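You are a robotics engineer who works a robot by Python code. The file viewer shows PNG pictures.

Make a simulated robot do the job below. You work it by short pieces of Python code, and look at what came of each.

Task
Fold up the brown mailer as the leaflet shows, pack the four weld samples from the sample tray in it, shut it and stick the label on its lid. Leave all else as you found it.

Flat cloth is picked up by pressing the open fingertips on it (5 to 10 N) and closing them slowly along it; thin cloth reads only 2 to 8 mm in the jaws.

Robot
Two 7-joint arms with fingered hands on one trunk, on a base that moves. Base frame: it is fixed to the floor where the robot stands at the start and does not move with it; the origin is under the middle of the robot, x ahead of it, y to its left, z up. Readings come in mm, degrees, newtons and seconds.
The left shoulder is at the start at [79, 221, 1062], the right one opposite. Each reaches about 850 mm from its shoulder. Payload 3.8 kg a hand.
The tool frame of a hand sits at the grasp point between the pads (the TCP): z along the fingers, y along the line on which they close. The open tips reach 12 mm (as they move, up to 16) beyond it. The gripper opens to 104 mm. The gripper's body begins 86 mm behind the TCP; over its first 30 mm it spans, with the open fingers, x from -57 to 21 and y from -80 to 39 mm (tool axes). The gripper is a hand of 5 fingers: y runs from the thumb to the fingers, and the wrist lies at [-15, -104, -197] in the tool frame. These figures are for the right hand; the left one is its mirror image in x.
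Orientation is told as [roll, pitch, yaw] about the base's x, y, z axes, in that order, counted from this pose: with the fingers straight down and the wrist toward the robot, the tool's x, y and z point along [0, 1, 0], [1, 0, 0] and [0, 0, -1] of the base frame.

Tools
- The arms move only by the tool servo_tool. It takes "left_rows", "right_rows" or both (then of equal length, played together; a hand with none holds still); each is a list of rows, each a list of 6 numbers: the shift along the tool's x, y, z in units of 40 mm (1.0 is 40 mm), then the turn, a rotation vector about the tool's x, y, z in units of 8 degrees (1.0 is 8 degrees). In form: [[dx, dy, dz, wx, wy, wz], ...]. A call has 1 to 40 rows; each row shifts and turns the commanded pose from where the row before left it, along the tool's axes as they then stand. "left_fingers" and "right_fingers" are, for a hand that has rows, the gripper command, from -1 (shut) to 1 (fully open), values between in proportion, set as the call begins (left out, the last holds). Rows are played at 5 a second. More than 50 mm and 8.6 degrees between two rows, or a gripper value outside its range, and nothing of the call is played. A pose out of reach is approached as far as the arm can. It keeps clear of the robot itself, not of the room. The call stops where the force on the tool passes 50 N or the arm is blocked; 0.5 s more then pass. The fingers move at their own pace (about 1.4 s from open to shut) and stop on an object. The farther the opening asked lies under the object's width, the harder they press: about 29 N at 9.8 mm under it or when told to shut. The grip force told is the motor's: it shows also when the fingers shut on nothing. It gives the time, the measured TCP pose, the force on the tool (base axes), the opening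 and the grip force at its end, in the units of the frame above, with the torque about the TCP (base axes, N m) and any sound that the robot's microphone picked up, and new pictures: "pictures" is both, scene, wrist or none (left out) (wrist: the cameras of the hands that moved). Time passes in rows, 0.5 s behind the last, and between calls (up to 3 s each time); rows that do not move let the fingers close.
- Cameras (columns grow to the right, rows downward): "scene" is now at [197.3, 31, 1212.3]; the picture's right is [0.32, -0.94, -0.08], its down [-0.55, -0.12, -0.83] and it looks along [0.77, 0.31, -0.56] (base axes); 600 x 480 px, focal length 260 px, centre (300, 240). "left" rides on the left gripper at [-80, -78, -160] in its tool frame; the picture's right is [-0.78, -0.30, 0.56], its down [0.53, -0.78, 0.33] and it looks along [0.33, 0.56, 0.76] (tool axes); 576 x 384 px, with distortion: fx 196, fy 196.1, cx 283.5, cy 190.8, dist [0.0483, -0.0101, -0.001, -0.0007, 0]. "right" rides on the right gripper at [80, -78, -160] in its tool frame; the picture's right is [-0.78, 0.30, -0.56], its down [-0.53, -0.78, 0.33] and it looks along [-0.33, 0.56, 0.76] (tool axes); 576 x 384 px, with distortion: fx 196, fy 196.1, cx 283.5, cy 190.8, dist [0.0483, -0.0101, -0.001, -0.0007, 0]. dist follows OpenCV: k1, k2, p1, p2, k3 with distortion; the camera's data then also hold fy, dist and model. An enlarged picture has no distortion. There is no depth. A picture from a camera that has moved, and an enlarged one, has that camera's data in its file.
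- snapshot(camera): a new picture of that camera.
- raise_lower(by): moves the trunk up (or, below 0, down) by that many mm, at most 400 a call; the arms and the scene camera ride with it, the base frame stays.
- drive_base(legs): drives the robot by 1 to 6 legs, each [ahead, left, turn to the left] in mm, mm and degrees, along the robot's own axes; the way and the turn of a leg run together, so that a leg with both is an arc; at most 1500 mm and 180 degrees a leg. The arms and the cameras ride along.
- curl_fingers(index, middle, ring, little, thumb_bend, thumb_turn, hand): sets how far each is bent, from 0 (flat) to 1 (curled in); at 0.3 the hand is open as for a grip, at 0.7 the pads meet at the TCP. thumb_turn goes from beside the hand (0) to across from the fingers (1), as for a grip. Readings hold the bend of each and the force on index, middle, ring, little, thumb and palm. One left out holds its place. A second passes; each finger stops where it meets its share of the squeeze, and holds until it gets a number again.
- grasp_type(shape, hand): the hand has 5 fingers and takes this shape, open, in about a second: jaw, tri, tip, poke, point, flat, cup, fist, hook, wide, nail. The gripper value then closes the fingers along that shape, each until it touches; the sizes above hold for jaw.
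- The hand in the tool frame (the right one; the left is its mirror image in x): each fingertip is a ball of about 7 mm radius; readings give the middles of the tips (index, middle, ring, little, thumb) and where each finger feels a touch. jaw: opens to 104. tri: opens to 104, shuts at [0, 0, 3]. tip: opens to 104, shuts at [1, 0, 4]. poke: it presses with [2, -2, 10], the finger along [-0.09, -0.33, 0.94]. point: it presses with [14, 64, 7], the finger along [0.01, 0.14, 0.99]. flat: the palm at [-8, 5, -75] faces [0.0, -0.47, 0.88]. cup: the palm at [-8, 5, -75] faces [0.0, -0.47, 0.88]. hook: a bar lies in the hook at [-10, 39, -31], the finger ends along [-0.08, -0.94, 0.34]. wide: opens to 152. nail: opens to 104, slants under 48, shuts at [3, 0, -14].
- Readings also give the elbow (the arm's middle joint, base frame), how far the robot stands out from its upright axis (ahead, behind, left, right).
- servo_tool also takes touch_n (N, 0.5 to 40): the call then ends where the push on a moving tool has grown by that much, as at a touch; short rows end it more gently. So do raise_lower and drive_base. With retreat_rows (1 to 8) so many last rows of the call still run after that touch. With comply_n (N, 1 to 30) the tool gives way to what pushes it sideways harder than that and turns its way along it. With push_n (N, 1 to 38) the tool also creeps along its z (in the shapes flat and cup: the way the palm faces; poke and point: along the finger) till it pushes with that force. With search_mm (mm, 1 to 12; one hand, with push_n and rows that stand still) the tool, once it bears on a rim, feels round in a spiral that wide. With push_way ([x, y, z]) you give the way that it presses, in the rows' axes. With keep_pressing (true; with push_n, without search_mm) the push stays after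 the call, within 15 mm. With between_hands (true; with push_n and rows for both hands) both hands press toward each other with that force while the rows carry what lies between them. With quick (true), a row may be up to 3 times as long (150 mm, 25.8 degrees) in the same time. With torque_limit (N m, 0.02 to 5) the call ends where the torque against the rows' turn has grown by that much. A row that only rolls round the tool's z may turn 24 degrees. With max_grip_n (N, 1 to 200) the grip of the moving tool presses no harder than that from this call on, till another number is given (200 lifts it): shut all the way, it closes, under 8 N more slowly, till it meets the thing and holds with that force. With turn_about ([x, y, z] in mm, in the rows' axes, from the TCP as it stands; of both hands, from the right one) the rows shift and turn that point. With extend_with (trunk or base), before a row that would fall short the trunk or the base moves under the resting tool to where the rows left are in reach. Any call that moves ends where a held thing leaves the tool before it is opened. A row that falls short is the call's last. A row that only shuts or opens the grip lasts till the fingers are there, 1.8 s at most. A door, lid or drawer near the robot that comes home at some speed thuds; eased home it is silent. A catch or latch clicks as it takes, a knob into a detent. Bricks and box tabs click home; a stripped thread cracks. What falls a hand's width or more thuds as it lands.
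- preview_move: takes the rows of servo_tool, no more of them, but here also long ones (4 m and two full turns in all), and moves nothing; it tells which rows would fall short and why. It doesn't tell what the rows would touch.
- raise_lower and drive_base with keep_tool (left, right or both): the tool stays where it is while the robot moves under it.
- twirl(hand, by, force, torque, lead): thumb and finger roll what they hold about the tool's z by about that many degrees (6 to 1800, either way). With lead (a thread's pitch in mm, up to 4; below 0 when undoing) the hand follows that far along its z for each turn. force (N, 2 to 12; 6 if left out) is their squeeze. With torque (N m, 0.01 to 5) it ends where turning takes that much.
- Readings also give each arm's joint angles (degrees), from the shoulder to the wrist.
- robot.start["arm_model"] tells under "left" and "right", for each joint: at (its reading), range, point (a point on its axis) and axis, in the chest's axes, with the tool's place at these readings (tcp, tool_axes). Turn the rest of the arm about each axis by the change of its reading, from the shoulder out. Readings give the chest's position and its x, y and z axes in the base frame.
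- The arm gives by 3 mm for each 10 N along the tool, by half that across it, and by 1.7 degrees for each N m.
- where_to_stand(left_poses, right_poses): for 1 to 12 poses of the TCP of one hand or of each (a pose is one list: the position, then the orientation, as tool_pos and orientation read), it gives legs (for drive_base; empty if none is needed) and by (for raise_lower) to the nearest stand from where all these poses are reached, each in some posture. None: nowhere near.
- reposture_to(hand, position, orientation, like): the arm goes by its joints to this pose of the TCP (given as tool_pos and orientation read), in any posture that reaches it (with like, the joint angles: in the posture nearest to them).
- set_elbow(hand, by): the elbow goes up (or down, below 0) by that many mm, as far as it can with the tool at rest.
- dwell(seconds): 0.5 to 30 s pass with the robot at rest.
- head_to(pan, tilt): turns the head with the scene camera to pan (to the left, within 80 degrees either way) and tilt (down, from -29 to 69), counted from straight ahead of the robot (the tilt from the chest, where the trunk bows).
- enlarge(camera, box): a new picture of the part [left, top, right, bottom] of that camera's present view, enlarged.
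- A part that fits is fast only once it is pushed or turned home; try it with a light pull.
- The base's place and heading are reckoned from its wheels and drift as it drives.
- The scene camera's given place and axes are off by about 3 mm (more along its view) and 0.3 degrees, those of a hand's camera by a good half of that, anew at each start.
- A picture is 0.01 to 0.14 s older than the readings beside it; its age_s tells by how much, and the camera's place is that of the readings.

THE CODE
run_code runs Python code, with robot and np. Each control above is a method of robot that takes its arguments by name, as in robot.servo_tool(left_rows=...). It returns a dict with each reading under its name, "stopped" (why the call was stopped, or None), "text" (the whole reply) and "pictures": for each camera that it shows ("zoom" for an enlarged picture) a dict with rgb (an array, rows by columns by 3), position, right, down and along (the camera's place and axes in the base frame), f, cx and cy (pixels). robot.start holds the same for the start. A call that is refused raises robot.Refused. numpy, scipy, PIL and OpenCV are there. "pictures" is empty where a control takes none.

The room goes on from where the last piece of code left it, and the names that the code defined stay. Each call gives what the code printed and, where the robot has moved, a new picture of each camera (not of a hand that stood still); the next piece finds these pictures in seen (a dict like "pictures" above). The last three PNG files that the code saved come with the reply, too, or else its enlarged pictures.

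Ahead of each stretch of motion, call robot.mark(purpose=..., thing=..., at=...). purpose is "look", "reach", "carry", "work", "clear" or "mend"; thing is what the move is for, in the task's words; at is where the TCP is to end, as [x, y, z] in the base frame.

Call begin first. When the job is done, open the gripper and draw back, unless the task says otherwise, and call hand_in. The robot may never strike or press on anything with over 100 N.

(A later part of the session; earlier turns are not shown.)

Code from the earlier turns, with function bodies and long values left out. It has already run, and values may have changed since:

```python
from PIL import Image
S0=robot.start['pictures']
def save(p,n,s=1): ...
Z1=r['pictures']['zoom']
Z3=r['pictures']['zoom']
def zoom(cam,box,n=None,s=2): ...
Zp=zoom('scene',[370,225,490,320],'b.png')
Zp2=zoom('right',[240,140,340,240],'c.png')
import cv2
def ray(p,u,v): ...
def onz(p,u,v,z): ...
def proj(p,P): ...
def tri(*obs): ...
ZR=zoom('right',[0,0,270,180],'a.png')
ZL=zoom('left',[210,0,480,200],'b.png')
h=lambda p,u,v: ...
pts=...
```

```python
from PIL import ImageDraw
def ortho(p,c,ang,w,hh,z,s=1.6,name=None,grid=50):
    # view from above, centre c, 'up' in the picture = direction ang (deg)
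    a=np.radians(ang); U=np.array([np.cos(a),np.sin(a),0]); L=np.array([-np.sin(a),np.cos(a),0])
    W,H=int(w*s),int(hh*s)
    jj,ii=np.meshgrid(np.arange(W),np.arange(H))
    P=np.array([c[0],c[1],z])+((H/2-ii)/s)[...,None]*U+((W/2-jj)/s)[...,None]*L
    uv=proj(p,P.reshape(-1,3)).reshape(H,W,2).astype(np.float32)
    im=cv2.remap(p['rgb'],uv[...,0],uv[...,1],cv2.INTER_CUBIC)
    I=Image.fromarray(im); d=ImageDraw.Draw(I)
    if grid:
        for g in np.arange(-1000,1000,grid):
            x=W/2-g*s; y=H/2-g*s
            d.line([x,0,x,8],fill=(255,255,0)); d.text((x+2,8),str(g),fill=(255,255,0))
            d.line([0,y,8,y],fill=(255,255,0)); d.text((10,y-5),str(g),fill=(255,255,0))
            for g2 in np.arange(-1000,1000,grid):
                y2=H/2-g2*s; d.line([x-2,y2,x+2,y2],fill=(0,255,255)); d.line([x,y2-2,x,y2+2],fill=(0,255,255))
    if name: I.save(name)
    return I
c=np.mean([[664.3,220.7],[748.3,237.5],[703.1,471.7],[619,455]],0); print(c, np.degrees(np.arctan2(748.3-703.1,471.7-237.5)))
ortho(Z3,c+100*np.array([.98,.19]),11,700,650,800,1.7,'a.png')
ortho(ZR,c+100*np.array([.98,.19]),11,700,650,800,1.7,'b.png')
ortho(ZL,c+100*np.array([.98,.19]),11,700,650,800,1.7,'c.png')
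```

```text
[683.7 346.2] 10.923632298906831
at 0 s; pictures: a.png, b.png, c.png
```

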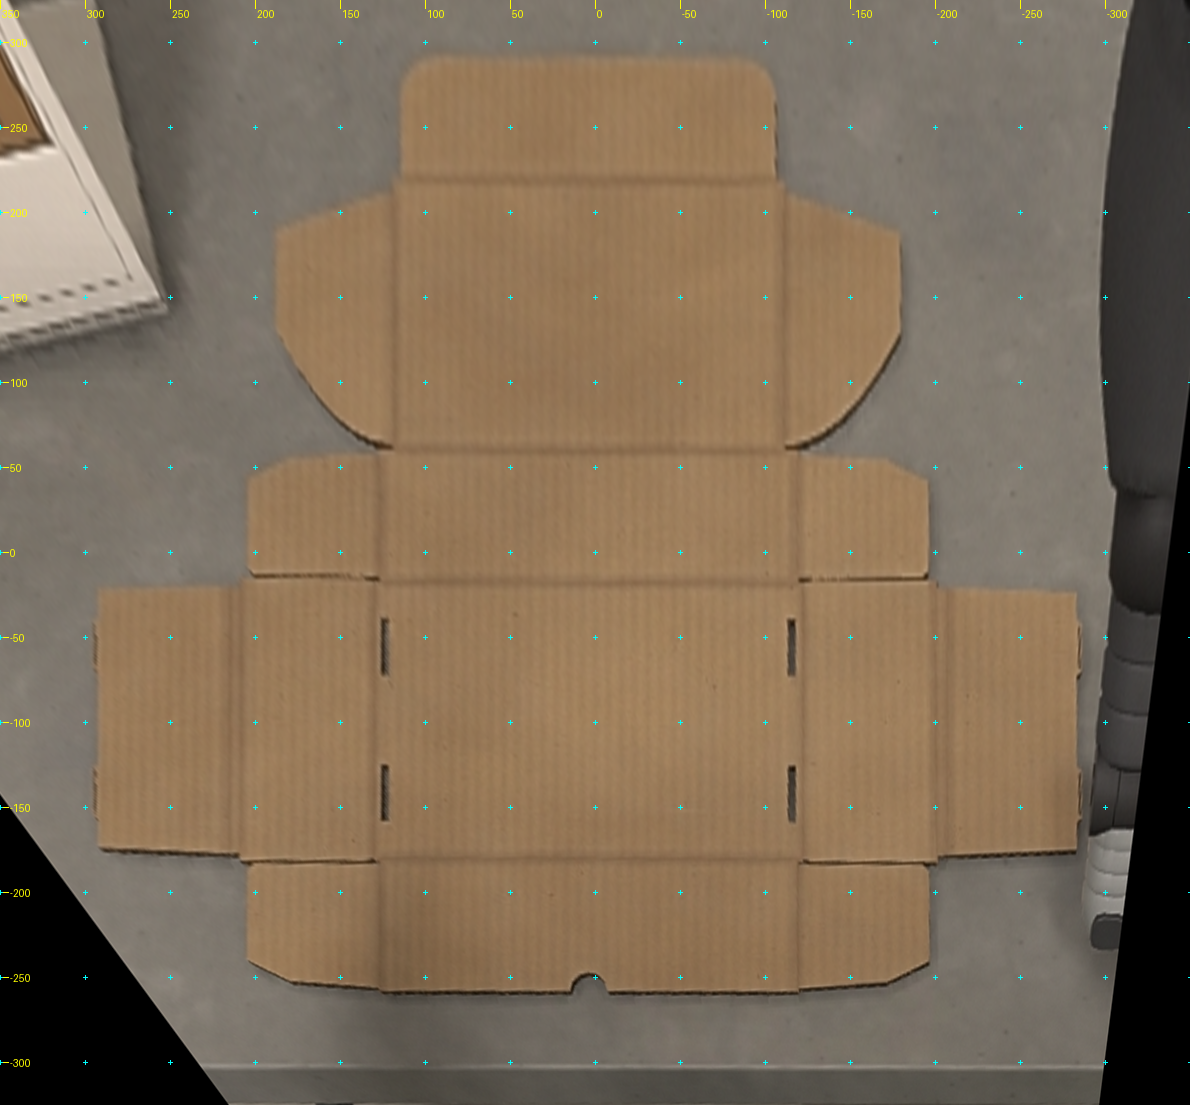

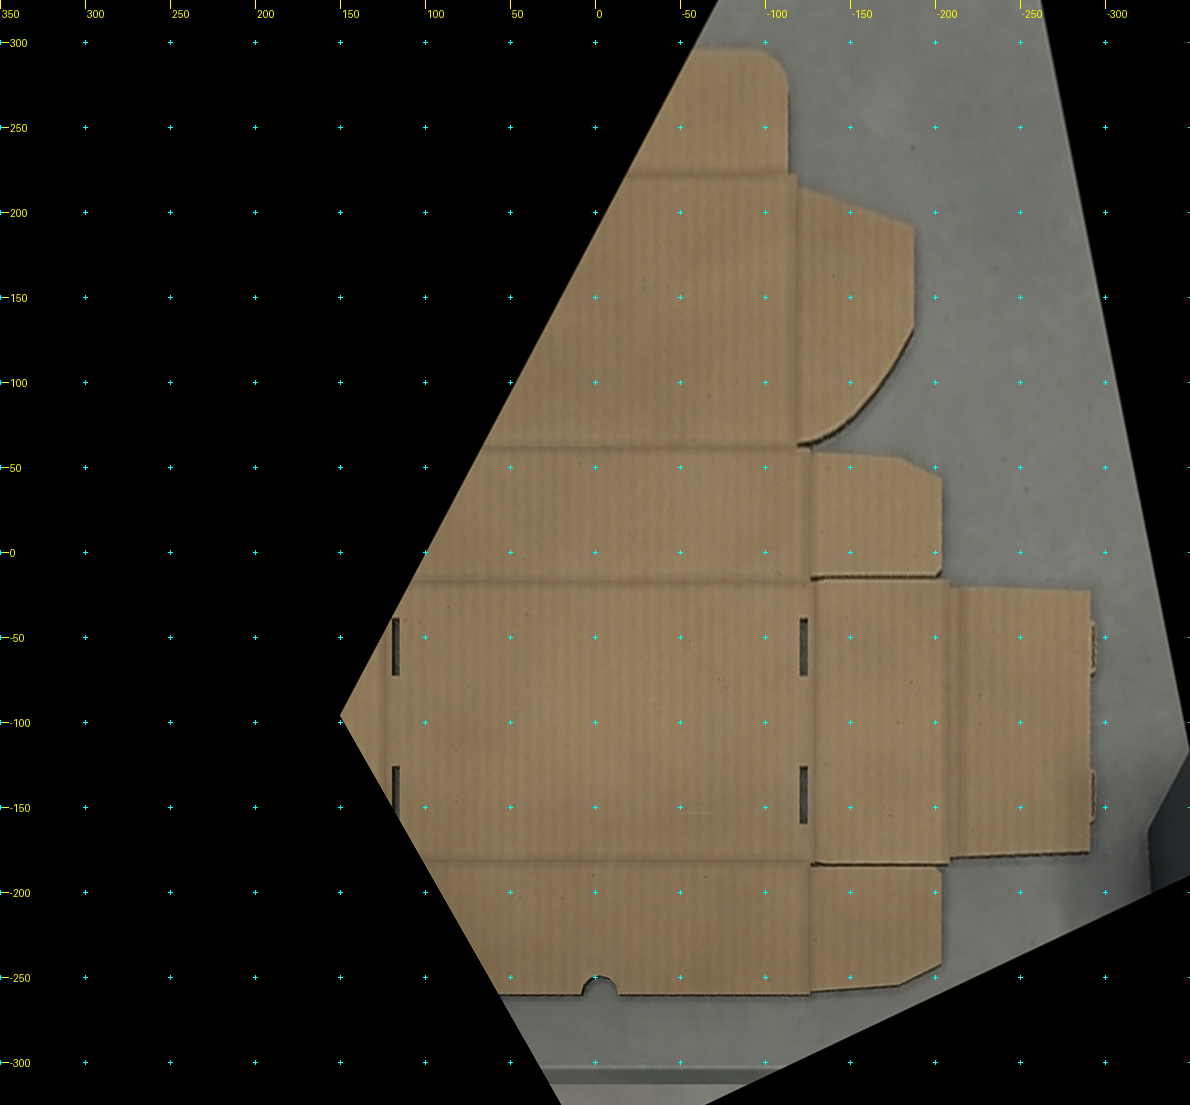

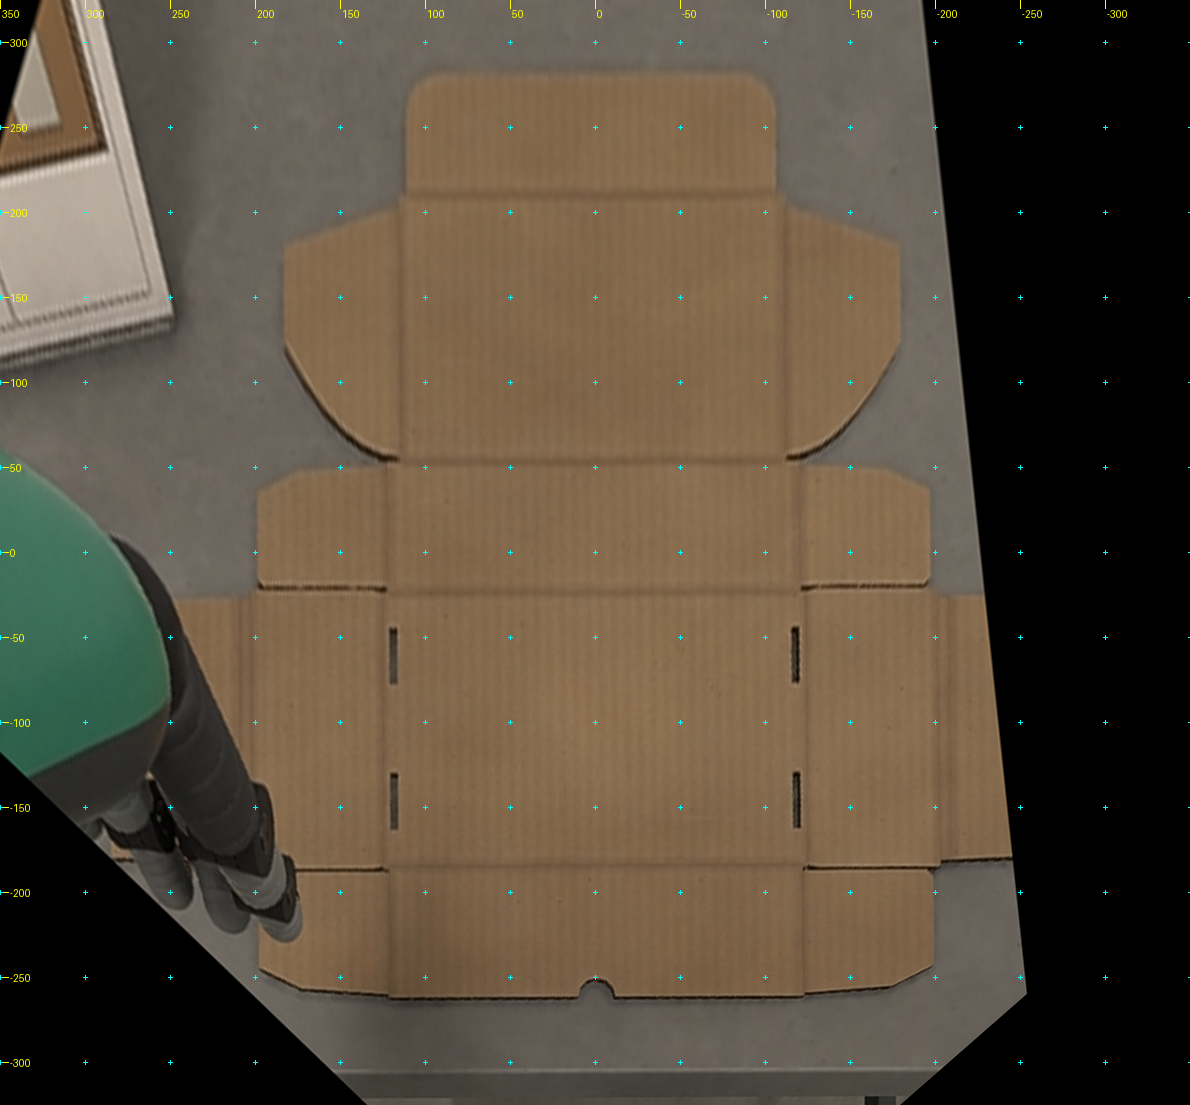

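```python
import json
am=robot.start['arm_model']
print(json.dumps(am,default=lambda o:np.array(o).tolist()))
zoom('scene',[75,225,135,280],'a.png')
zoom('scene',[20,280,70,330],'b.png')
zoom('right',[235,255,305,315],'c.png')
print([m for m in dir(robot) if not m.startswith('_')])
```

```text
{"left": {"at": [-8.73, 51.52, 65.88, 132.12, 76.52, -102.41, 6.09], "range": [[-66.0, 170.0], [-23.0, 147.0], [-147.0, 147.0], [2.0, 144.0], [-164.0, 164.0], [-115.0, 115.0], [-172.0, 172.0]], "point": [[39.7, 152.0, 0.2], [39.7, 221.0, 0.2], [31.4, 289.6, -53.7], [27.3, 466.4, -160.3], [81.9, 483.9, -67.6], [180.7, 460.8, 131.0], [223.5, 460.8, 96.5]], "axis": [[0.0, -1.0, -0.0001], [0.9885, 0.0, -0.1515], [0.0943, -0.7829, 0.615], [0.8537, -0.2543, -0.4545], [-0.4432, 0.1038, -0.8904], [-0.0671, -0.9943, -0.0825], [-0.7778, 0.0003, 0.6285]], "slides": [false, false, false, false, false, false, false], "tcp": [330.0, 445.7, -34.9], "tool_axes": [[0.0003, 1.0, -0.0001], [0.97, -0.0003, 0.2429], [0.2429, -0.0001, -0.97]]}, "right": {"at": [111.35, 20.88, -69.38, 112.64, -113.1, 107.94, -97.0], "range": [[-66.0, 170.0], [-23.0, 147.0], [-147.0, 147.0], [2.0, 144.0], [-164.0, 164.0], [-115.0, 115.0], [-172.0, 172.0]], "point": [[39.7, -152.2, 0.2], [39.7, -221.2, 0.2], [115.9, -252.4, 30.0], [299.2, -299.4, 112.9], [307.5, -200.1, 157.1], [270.3, 10.5, 220.4], [313.1, 10.5, 185.8]], "axis": [[0.0, -1.0, -0.0001], [0.3643, 0.0001, -0.9313], [0.8702, -0.3564, 0.3404], [-0.4578, -0.3291, 0.8259], [-0.1667, 0.9443, 0.2839], [-0.6237, 0.122, -0.7721], [0.7779, 0.0001, -0.6284]], "slides": [false, false, false, false, false, false, false], "tcp": [419.6, 25.5, 54.4], "tool_axes": [[0.0, 1.0, 0.0001], [0.97, 0.0, 0.2431], [0.2431, 0.0001, -0.97]]}}
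['Refused', 'start']
at 0 s; pictures: a.png, b.png, c.png
```

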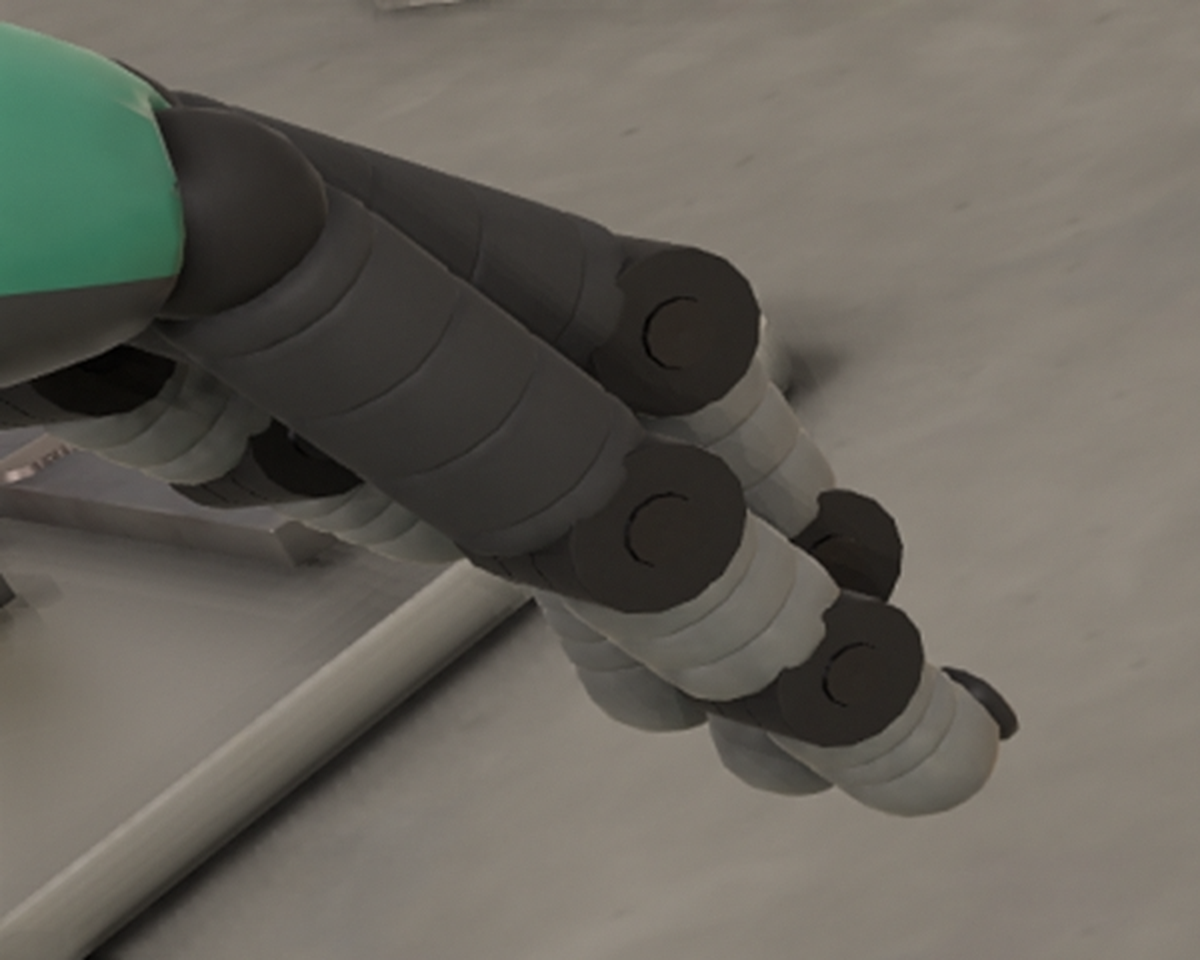

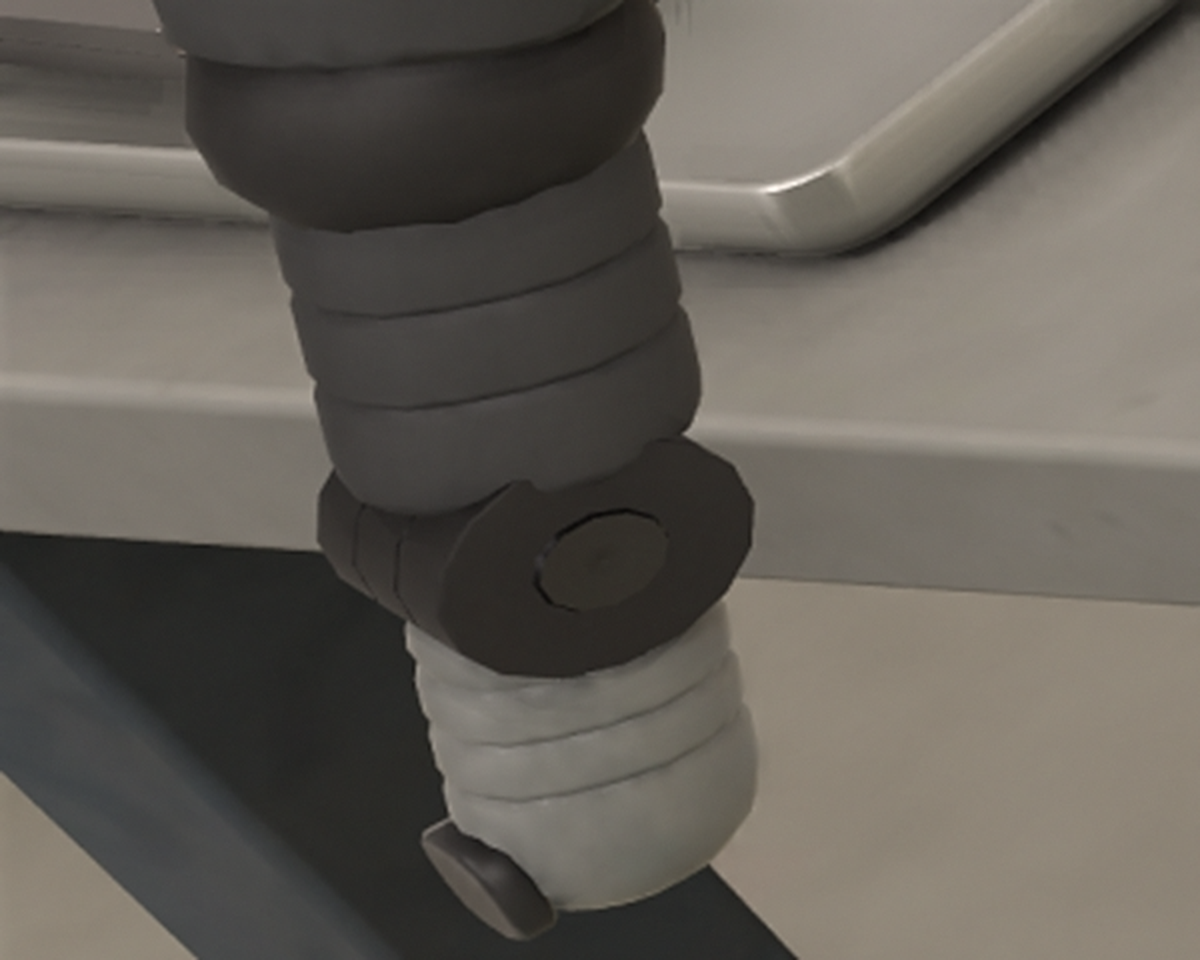

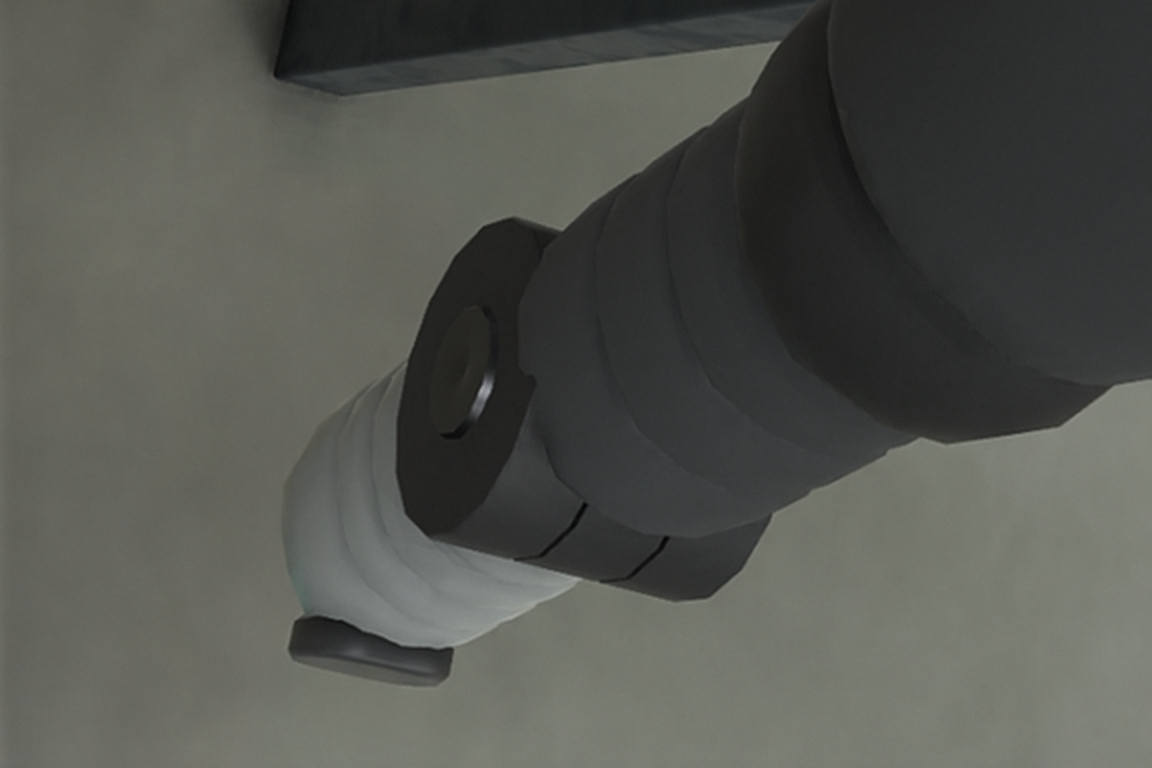

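```python
from scipy.spatial.transform import Rotation as Rot
R0=np.array([[0,1,0],[1,0,0],[0,0,-1]],float).T
def Rof(o): return Rot.from_euler('xyz',o,degrees=True).as_matrix()@R0
def oof(R): return Rot.from_matrix(R@R0.T).as_euler('xyz',degrees=True)
st=robot.start
def pose(r,hd): return np.array(r[hd+'_tool_pos'],float),Rof(r[hd+'_orientation'])
def planeview(p,O,A,B,ar,br,s=6,name=None,grid=10):
    # picture right = A, picture down = B
    W,H=int((ar[1]-ar[0])*s),int((br[1]-br[0])*s)
    jj,ii=np.meshgrid(np.arange(W),np.arange(H))
    P=O+(ar[0]+jj/s)[...,None]*A+(br[0]+ii/s)[...,None]*B
    uv=proj(p,P.reshape(-1,3)).reshape(H,W,2).astype(np.float32)
    I=Image.fromarray(cv2.remap(p['rgb'],uv[...,0],uv[...,1],cv2.INTER_CUBIC)); d=ImageDraw.Draw(I)
    for a in np.arange(np.ceil(ar[0]/grid)*grid,ar[1],grid):
        x=(a-ar[0])*s; d.text((x+2,2),'%d'%a,fill=(255,255,0))
        for b in np.arange(np.ceil(br[0]/grid)*grid,br[1],grid):
            y=(b-br[0])*s; d.line([x-2,y,x+2,y],fill=(0,255,255)); d.line([x,y-2,x,y+2],fill=(0,255,255)); d.text((2,y-5),'%d'%b,fill=(255,255,0))
    if name: I.save(name)
    return I
pL,RL=pose(st,'left'); pR,RR=pose(st,'right')
print('scene cam in left tool',RL.T@(S0['scene']['position']-pL),'right',RR.T@(S0['scene']['position']-pR))
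Zs=zoom('scene',[0,205,145,335])
planeview(Zs,pL,RL[:,1],RL[:,2],(-110,90),(-130,30),6,'a.png')
Zr=zoom('right',[230,140,420,320])
planeview(Zr,pR,RR[:,1],RR[:,2],(-110,90),(-130,30),6,'b.png')
```

```text
scene cam in left tool [-414.9 -153.6 -254.7] right [   5.3 -264.1 -189.9]
at 0 s; pictures: a.png, b.png
```

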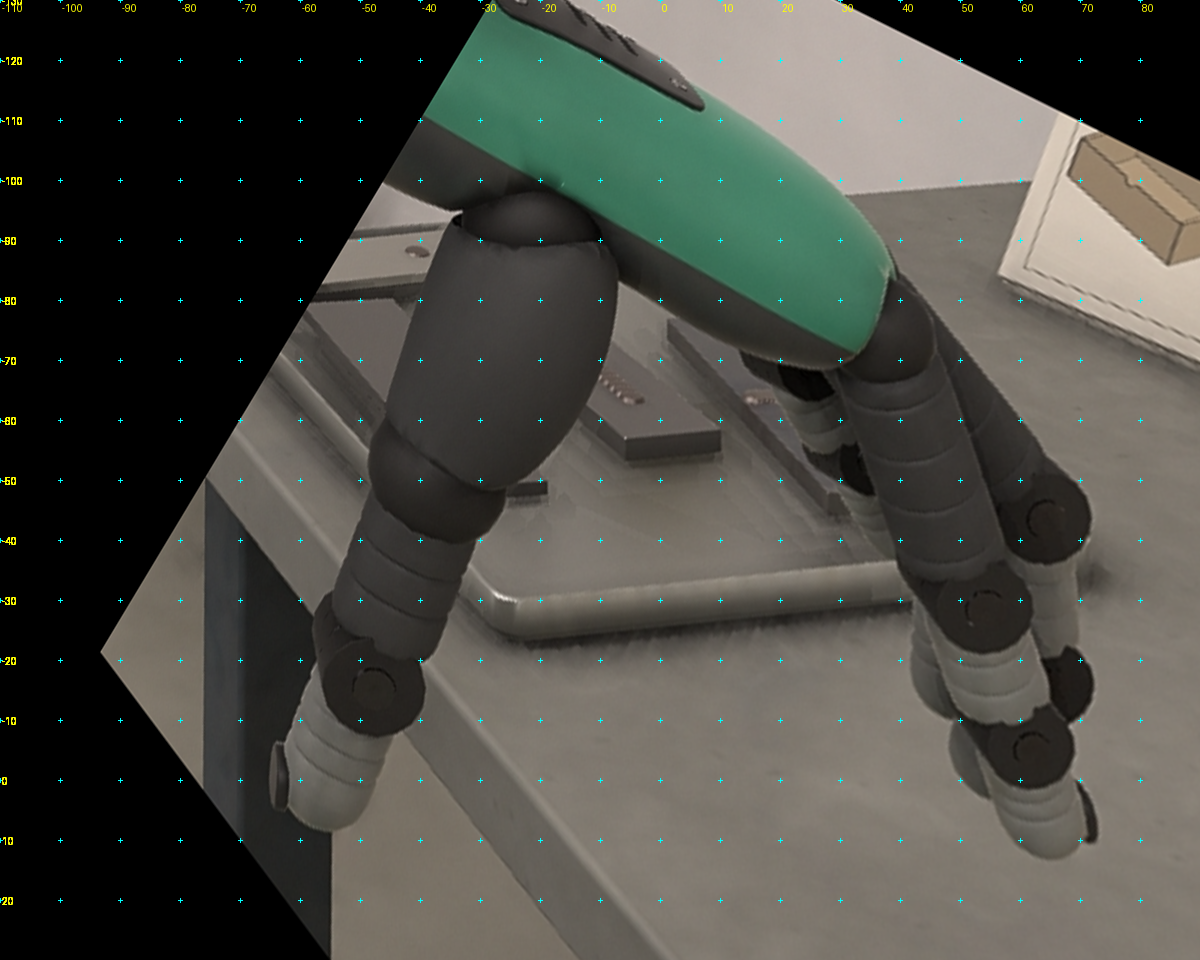

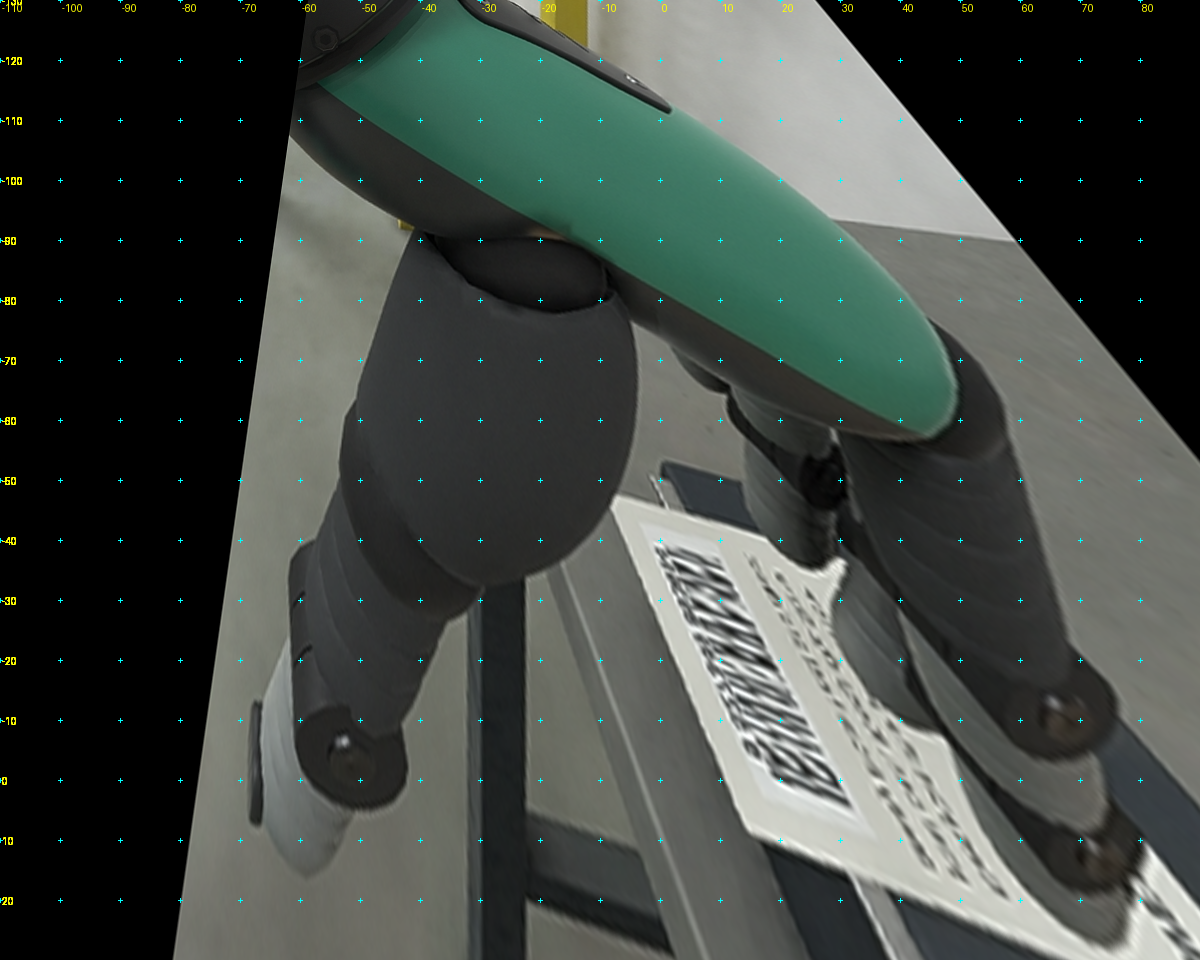

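```python
Ze1=zoom('right',[150,140,215,185],'a.png')
Ze2=zoom('right',[215,115,275,175],'b.png')
Ze3=zoom('scene',[140,245,215,300],'c.png')
```

```text
at 0 s; pictures: a.png, b.png, c.png
```

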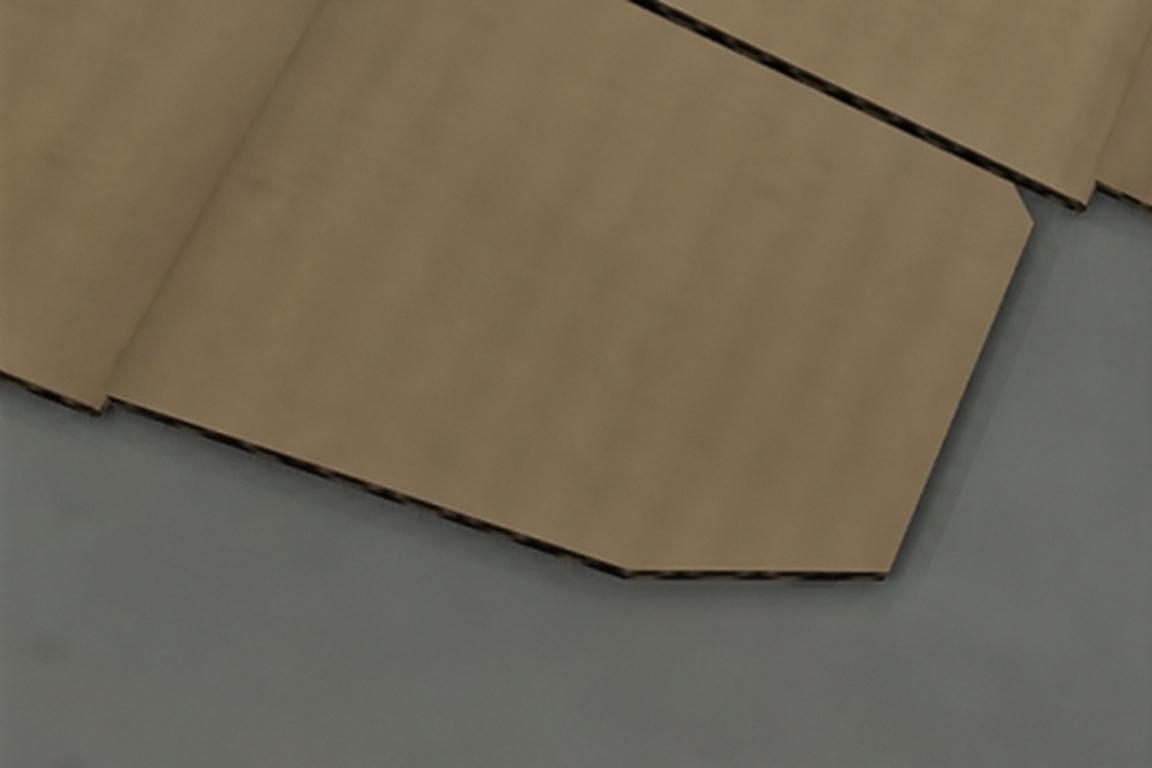

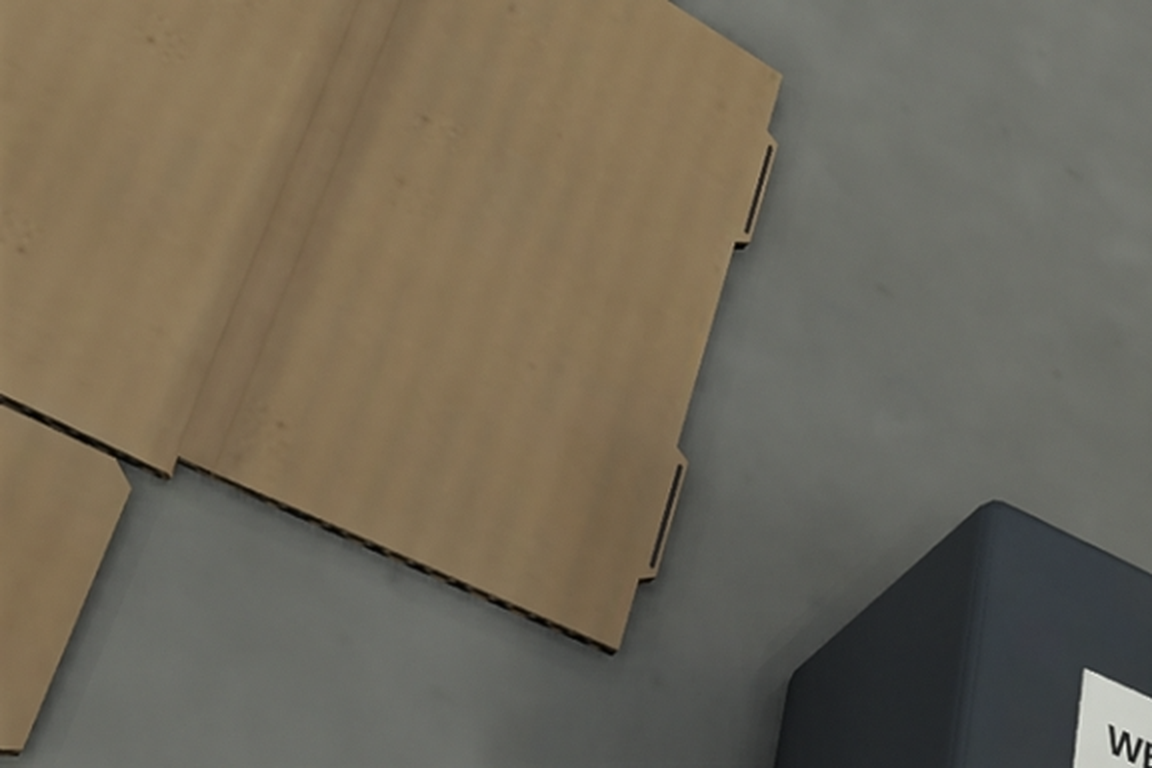

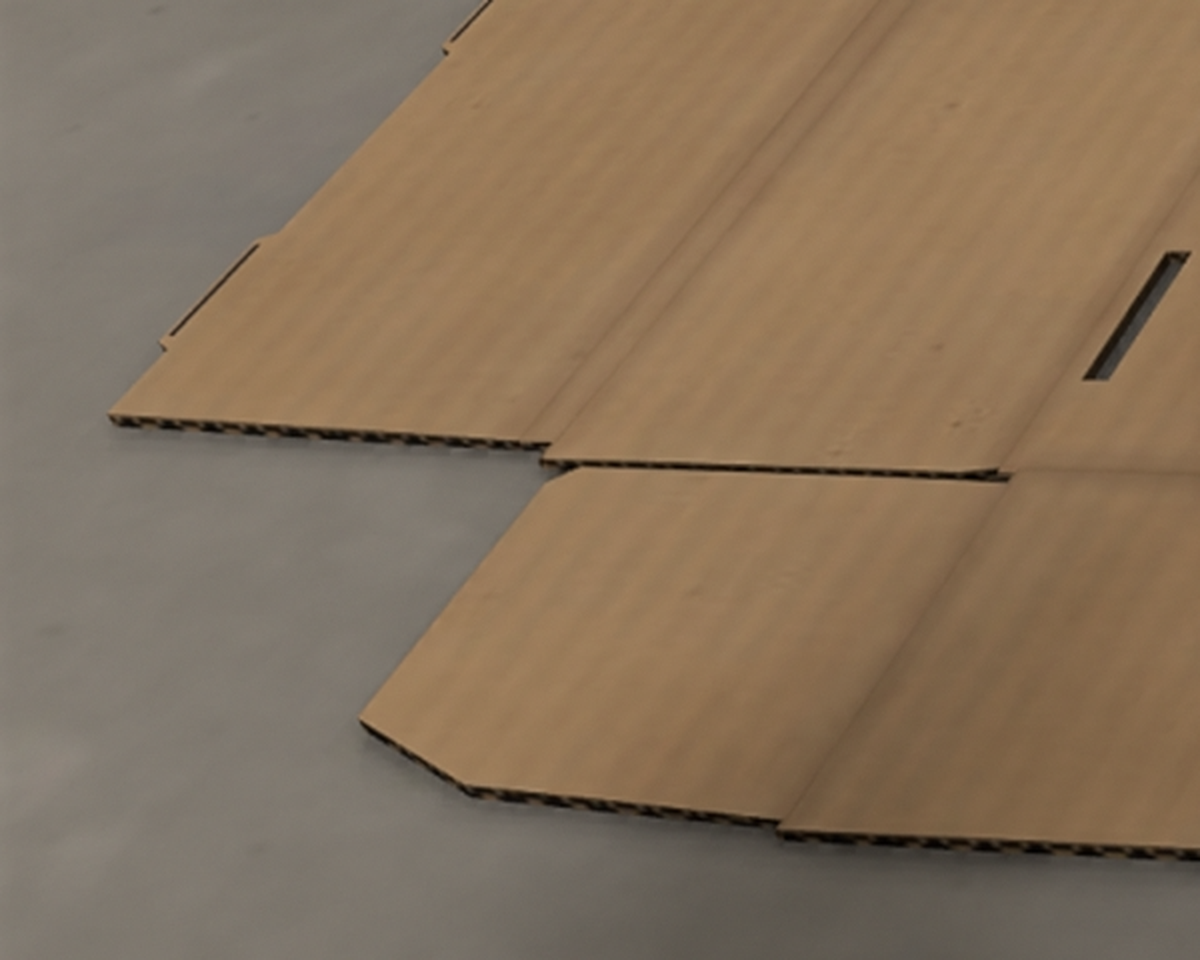

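```python
a=np.radians(11.0); U=np.array([np.cos(a),np.sin(a),0]); V=np.array([-np.sin(a),np.cos(a),0]); Wz=np.array([0,0,1.])
C=np.array([683.7,346.2,797.]); B=np.c_[U,V,Wz]
tob=lambda P:(np.array(P)-C)@B
for uv in [(0,383),(60,378),(100,383),(200,383),(283,383),(75,330)]:
    print(uv,[onz(S0['right'],*uv,z) for z in (800,600,300)])
for uv in [(575,383),(575,250),(490,300),(450,383)]:
    print('L',uv,[onz(S0['left'],*uv,z) for z in (800,600,300)])
print('legs',tob(onz(S0['scene'],127,420,0)),tob(onz(S0['scene'],473,468,0)))
d={'labTL':[h(Zp,319,293),h(Zp2,535,210)],'labBL':[h(Zp,483,699),h(Zp2,492,594)],'labBR':[h(Zp,955,699),h(Zp2,726,668)],
'boxFLtop':[h(Zp,312,572),h(Zp2,436,450)],'boxFLbot':[h(Zp,258,836),h(Zp2,310,522)],'barL':[h(Zp,372,610),h(Zp2,459,492)]}
for k,o in d.items():
    X,e=tri(*o); print(k,X,tob(X),e)
print('table corners',[tob(onz(S0['scene'],*uv,797)) for uv in [(478,180),(599,335),(0,300),(215,185)]])
print('tray corner',tob(onz(S0['scene'],55,296,800)),'leaflet',tob(onz(Z1,85,438,797)),tob(onz(Z1,563,385,797)))
```

```text
(0, 383) [array([265.1, 153.9, 800. ]), array([202.6, 179.1, 600. ]), array([108.8, 216.9, 300. ])]
(60, 378) [array([276.9, 110.2, 800. ]), array([220.5, 112.6, 600. ]), array([136. , 116.2, 300. ])]
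(100, 383) [array([278.7,  71. , 800. ]), array([223.4,  52.8, 600. ]), array([140.3,  25.6, 300. ])]
(200, 383) [array([296.4, -47. , 800. ]), array([ 250.3, -126.9,  600. ]), array([ 181. , -246.8,  300. ])]
(283, 383) [array([ 319.5, -192.1,  800. ]), array([ 285.4, -347.8,  600. ]), array([ 234.2, -581.5,  300. ])]
(75, 330) [array([317.7, 128. , 800. ]), array([282.6, 139.6, 600. ]), array([230.1, 157.1, 300. ])]
L (575, 383) [array([174.4, 319.7, 800. ]), array([110.4, 291.1, 600. ]), array([ 14.4, 248.2, 300. ])]
L (575, 250) [array([258.2, 247.8, 800. ]), array([247.1, 173.8, 600. ]), array([230.6,  62.7, 300. ])]
L (490, 300) [array([241.2, 330.2, 800. ]), array([219.5, 308.3, 600. ]), array([186.9, 275.4, 300. ])]
L (450, 383) [array([189. , 407.4, 800. ]), array([134.3, 434.3, 600. ]), array([ 52.2, 474.5, 300. ])]
legs [-159.5  693.5 -797. ] [-163.9 -678.6 -797. ]
labTL [650.8  -5.6 884.4] [ -99.4 -339.1   87.4] [3.0, 3.0]
labBL [544.3 -33.3 883.2] [-209.2 -346.    86.2] [2.9, 2.9]
labBR [ 561.8 -104.2  884.1] [-205.6 -418.8   87.1] [2.8, 2.8]
boxFLtop [570.7  -6.4 881.6] [-178.2 -324.6   84.6] [3.0, 3.0]
boxFLbot [571.8  -6.1 811.5] [-177.  -324.4   14.5] [3.4, 3.4]
barL [564.9 -16.6 880.4] [-185.8 -333.5   83.4] [3.1, 3.1]
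table corners [array([ 486. , -726.6,    0. ]), array([-203.6, -645.6,    0. ]), array([-201.9,  604.5,    0. ]), array([502. , 346.5,   0. ])]
tray corner [-183.2  462.6    3. ] leaflet [156.4 675.    0. ] [250.8 255.2   0. ]
at 0 s; pictures: none, as the robot has not moved
```

```python
import time
def Rb(yaw=0,tilt=0,roll=0):
    """tool orientation in the base frame; yaw about vertical in the box frame (0: wrist toward robot),
    tilt>0: fingers point forward (away from the wrist), roll about the hand's forward axis"""
    return B@Rot.from_euler('z',yaw,degrees=True).as_matrix()@Rot.from_euler('y',-tilt,degrees=True).as_matrix()@Rot.from_euler('x',roll,degrees=True).as_matrix()@R0
fromb=lambda q:C+B@np.array(q,float)
def rows_between(P,Rs):
    out=[]
    for i in range(1,len(P)):
        d=Rs[i-1].T@(P[i]-P[i-1])/40; w=Rot.from_matrix(Rs[i-1].T@Rs[i]).as_rotvec(degrees=True)/8
        out.append([float(x) for x in np.r_[d,w]])
    return out
def test_stand(us,hd,q,R,vs=0):
    # pose q,R (box frame) as seen from a stand at (us,vs), placed relative to the robot as it now stands
    p=np.array([q[0]-us,q[1]-vs,q[2]+797]); Rr=B.T@R
    r=robot.where_to_stand(**{hd+'_poses':[list(map(float,p))+list(map(float,oof(Rr)))]})
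    return r['text']
print(Rb(0,30)[:,2])
for us in (-480,-540):
  for nm,hd,q,R in [('front0','right',(-145,-50,10),Rb(0,0)),('front25','right',(-145,-50,10),Rb(0,25)),('front50','right',(-145,-50,20),Rb(0,50)),
    ('lidear','right',(255,-170,10),Rb(90,20)),('tuck','right',(375,0,10),Rb(0,-10)),('side','right',(40,-275,10),Rb(90,20)),('hold','left',(10,60,10),Rb(-60,0))]:
    print(us,nm,test_stand(us,hd,q,R))
```

```text
[ 0.5  0.1 -0.9]
-480 front0 legs: []
by: 100.0
-480 front25 legs: []
by: 100.0
-480 front50 legs: []
by: 100.0
-480 lidear legs: [[150.0, 0.0, 0.0]]
by: -100.0
-480 tuck legs: [[225.0, 75.0, 0.0]]
by: 0.0
-480 side legs: []
by: -100.0
-480 hold legs: []
by: 0.0
-540 front0 legs: []
by: 0.0
-540 front25 legs: []
by: 100.0
-540 front50 legs: []
by: 0.0
-540 lidear legs: [[225.0, 0.0, 0.0]]
by: -100.0
-540 tuck legs: [[300.0, 75.0, 0.0]]
by: 0.0
-540 side legs: [[75.0, -75.0, 0.0]]
by: 0.0
-540 hold legs: []
by: 0.0
at 0 s; pictures: scene
```

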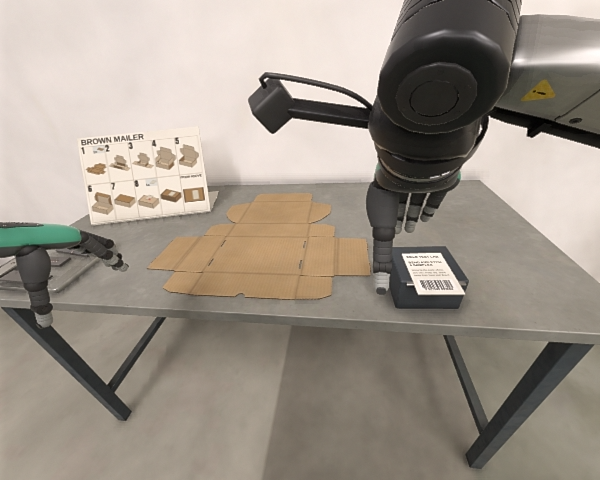

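```python
from scipy.spatial.transform import Slerp
last=dict(st); cmd={hd:pose(st,hd) for hd in ('left','right')}
def upd(r,sync=()):
    global last
    last=dict(last); last.update({k:v for k,v in r.items()})
    for hd in sync: cmd[hd]=pose(last,hd)
    return r
def rep(r=None,hands=('left','right'),extra=False):
    r=r or last
    if r.get('stopped'): print('STOPPED',r['stopped'])
    for l in r.get('text','').split('\n'):
        if not l.startswith(('left_','right_','t:','trunk travel','robot x','stands out','chest','head pan')) and l.strip(): print('  >',l)
    for hd in hands:
        p,R=pose(last,hd); e=Rot.from_matrix(B.T@R@R0.T).as_euler('xyz',degrees=True)
        print(hd,'t',last['t'],'q',tob(p),'yaw,tilt,roll',np.array([e[2],-e[1],e[0]]),'F',np.array(last[hd+'_ft_force'])@B,'gap',last[hd+'_finger_gap'],'ff',last[hd+'_finger forces'],'lag',(cmd[hd][0]-p)@B)
        if extra: print('   tips',last[hd+'_fingertips'],'bend',last[hd+'_bend'],'\n   J',last[hd+'_joint angles'],'elbow',tob(last[hd+'_elbow']))
def path(hd,wps,step=30,astep=7,n=None,ease=True,start=None):
    """wps: list of (P base, R); returns sampled poses"""
    s0=start or cmd[hd]
    P=np.array([s0[0]]+[w[0] for w in wps],float); Rs=Rot.from_matrix([s0[1]]+[w[1] for w in wps])
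    seg=np.array([max(np.linalg.norm(P[i+1]-P[i])/step,np.degrees((Rs[i].inv()*Rs[i+1]).magnitude())/astep,1e-6) for i in range(len(wps))])
    T=np.r_[0,np.cumsum(seg)]
    N=n or int(np.ceil(T[-1]))+(1 if ease and T[-1]>2 else 0)
    N=max(N,1)
    w=np.ones(N)
    if ease and N>3: w[0]=w[-1]=0.5
    s=np.r_[0,np.cumsum(w)]/w.sum()*T[-1]; s=np.clip(s,0,T[-1])
    return np.c_[[np.interp(s,T,P[:,k]) for k in range(3)]].T, Slerp(T,Rs)(s).as_matrix()
def go(left=None,right=None,step=30,astep=7,n=None,ease=True,hold=0,preview=False,show=True,**kw):
    W={k:v for k,v in (('left',left),('right',right)) if v is not None}
    N=n or max(len(path(hd,w,step,astep,None,ease)[0])-1 for hd,w in W.items())
    tr={hd:path(hd,w,step,astep,N,ease) for hd,w in W.items()}
    rows={hd+'_rows':rows_between(*tr[hd])+[[0]*6]*hold for hd in W}
    if preview:
        r=robot.preview_move(**rows); print(N,'rows:',r['text']); return r
    tot=N+hold
    for i in range(0,tot,40):
        r=robot.servo_tool(**{k:v[i:i+40] for k,v in rows.items()},**kw)
        upd(r)
        if r['stopped']: break
    for hd in W: cmd[hd]=pose(last,hd) if r['stopped'] else (tr[hd][0][-1],tr[hd][1][-1])
    if show: rep(r,tuple(W))
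    return r
def T(q,*a): return (fromb(q),Rb(*a))
def TP(q,off,*a):
    R=Rb(*a); return (fromb(q)-R@np.array(off,float),R)
gv=lambda mm: float(np.clip(mm/52-1,-1,1))
def mark(p,t,at): robot.mark(purpose=p,thing=t,at=[float(x) for x in at])
# ready poses, relative to the robot as it stands now (the drive carries them to the blank)
RR_=(np.array([370.,-70,930]),B.T@Rb(10,15)); LL_=(np.array([470.,110,930]),B.T@Rb(-55,0))
go(left=[LL_],right=[RR_],preview=True)
```

```text
13 rows: right hand would fall short: row 9, 10, 11, 12, 13 (row 9: joint 4 at its end (1 is at the shoulder); short by 7.0 mm and 1.0 degrees; the last pose is in reach with the trunk moved by 150.0 mm; with extend_with the robot looks for a place from which the rows are in reach)
left fingertips at the last pose, as now bent (base frame): [[499.0, 60.0, 927.0], [514.0, 68.0, 926.0], [528.0, 77.0, 930.0], [539.0, 88.0, 949.0], [437.0, 159.0, 928.0]]
right fingertips at the last pose, as now bent (base frame): [[424.0, -55.0, 942.0], [429.0, -71.0, 942.0], [430.0, -88.0, 945.0], [426.0, -104.0, 963.0], [314.0, -80.0, 913.0]]
at 0 s; pictures: scene
```

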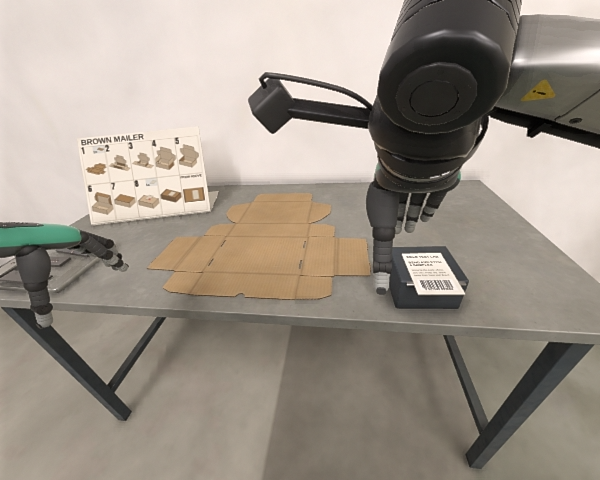

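```python
mark('reach','brown mailer',fromb((-150,-50,10)))
upd(robot.grasp_type(shape='nail',hand='right')); upd(robot.grasp_type(shape='nail',hand='left')); rep(extra=True)
r=go(left=[(cmd['left'][0]+np.array([60,-20,0]),cmd['left'][1])],right=[(cmd['right'][0]+np.array([-10,-50,-30]),cmd['right'][1])],n=6,left_fingers=gv(30),right_fingers=gv(30),show=False); rep(r,extra=True)
pL,RL=pose(last,'left'); pR,RR=pose(last,'right')
def boxaround(p,pts,m=10):
    uv=proj(p,pts); lo=uv.min(0)-m; hi=uv.max(0)+m; H,W=p['rgb'].shape[:2]
    return [int(max(lo[0],0)),int(max(lo[1],0)),int(min(hi[0],W)),int(min(hi[1],H))]
def snap(cam): return robot.snapshot(camera=cam)['pictures'][cam]
s=snap('scene')
Zs=zoom('scene',boxaround(s,[pL+RL@np.array([0,y,z]) for y in (-40,40) for z in (-50,15)],3))
planeview(Zs,pL,RL[:,1],RL[:,2],(-50,50),(-60,20),12,'a.png',5)
s=snap('right')
Zr=zoom('right',boxaround(s,[pR+RR@np.array([0,y,z]) for y in (-40,40) for z in (-40,15)],3),'b.png')
```

```text
left t 1.8 q [-307.4  160.9  160.2] yaw,tilt,roll [-11.    0.1  -0.1] F [-0.3  0.2  1.1] gap 103.2 ff [0.0, 0.0, 0.0, 0.0, 0.1, 0.0] lag [ 0.1 -0.  -0.1]
   tips [[-0.6, 58.3, 2.1], [9.0, -3.6, -41.9], [24.2, -7.9, -50.6], [35.3, -8.6, -56.0], [-0.2, -58.9, 0.9]] bend [0.31, 0.9, 0.92, 0.92, 0.3, 0.97] 
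   J [-8.7, 51.5, 65.9, 132.1, 76.5, -102.4, 6.1] elbow [-618.9  242.1  112.6]
right t 1.8 q [-279.3 -271.7  225.5] yaw,tilt,roll [-10.9  -0.    0. ] F [-0.1  0.8  0.3] gap 104.3 ff [0.0, 0.0, 0.1, 0.0, 0.0, 0.1] lag [ 0.   0.  -0.1]
   tips [[-0.2, 57.8, 2.3], [-9.4, -4.4, -46.9], [-25.2, -7.6, -55.1], [-35.5, -8.3, -61.1], [0.7, -59.8, 1.9]] bend [0.3, 0.93, 0.95, 0.96, 0.3, 0.97] 
   J [111.4, 20.9, -69.4, 112.6, -113.1, 107.9, -97.0] elbow [-443.2 -571.5  310.7]
  > left joints allow a turn about the tool's z of: [180.0, -170.0]
  > right joints allow a turn about the tool's z of: [270.0, -60.0]
left t 3.5 q [-250.2  128.7  160.7] yaw,tilt,roll [-11.   -0.   -0.1] F [-0.4  0.3  0.9] gap 30.9 ff [0.0, 0.0, 0.0, 0.1, 0.1, 0.0] lag [-2.   1.1 -0.6]
   tips [[-2.1, 20.4, -14.1], [8.2, -4.9, -47.0], [24.9, -7.3, -55.6], [35.9, -7.9, -62.9], [-2.8, -24.3, -15.2]] bend [0.71, 0.93, 0.95, 0.96, 0.5, 1.0] 
   J [-6.4, 62.8, 54.1, 127.0, 74.9, -93.6, 13.9] elbow [-588.2  262.1  153.1]
right t 3.5 q [-299.4 -320.3  194.2] yaw,tilt,roll [-10.9  -0.    0. ] F [-0.1 -0.6 -0.2] gap 30.8 ff [0.0, 0.1, 0.0, 0.1, 0.0, 0.0] lag [0.8 1.4 1.2]
   tips [[2.4, 21.2, -14.6], [-9.4, -4.4, -46.9], [-25.2, -7.6, -55.1], [-35.5, -8.3, -61.1], [1.8, -23.0, -15.1]] bend [0.7, 0.93, 0.95, 0.96, 0.5, 1.0] 
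   J [113.7, 33.8, -75.3, 123.4, -109.8, 101.1, -95.2] elbow [-478.3 -629.6  314.3]
at 4 s; pictures: scene, right, left, a.png, b.png
```

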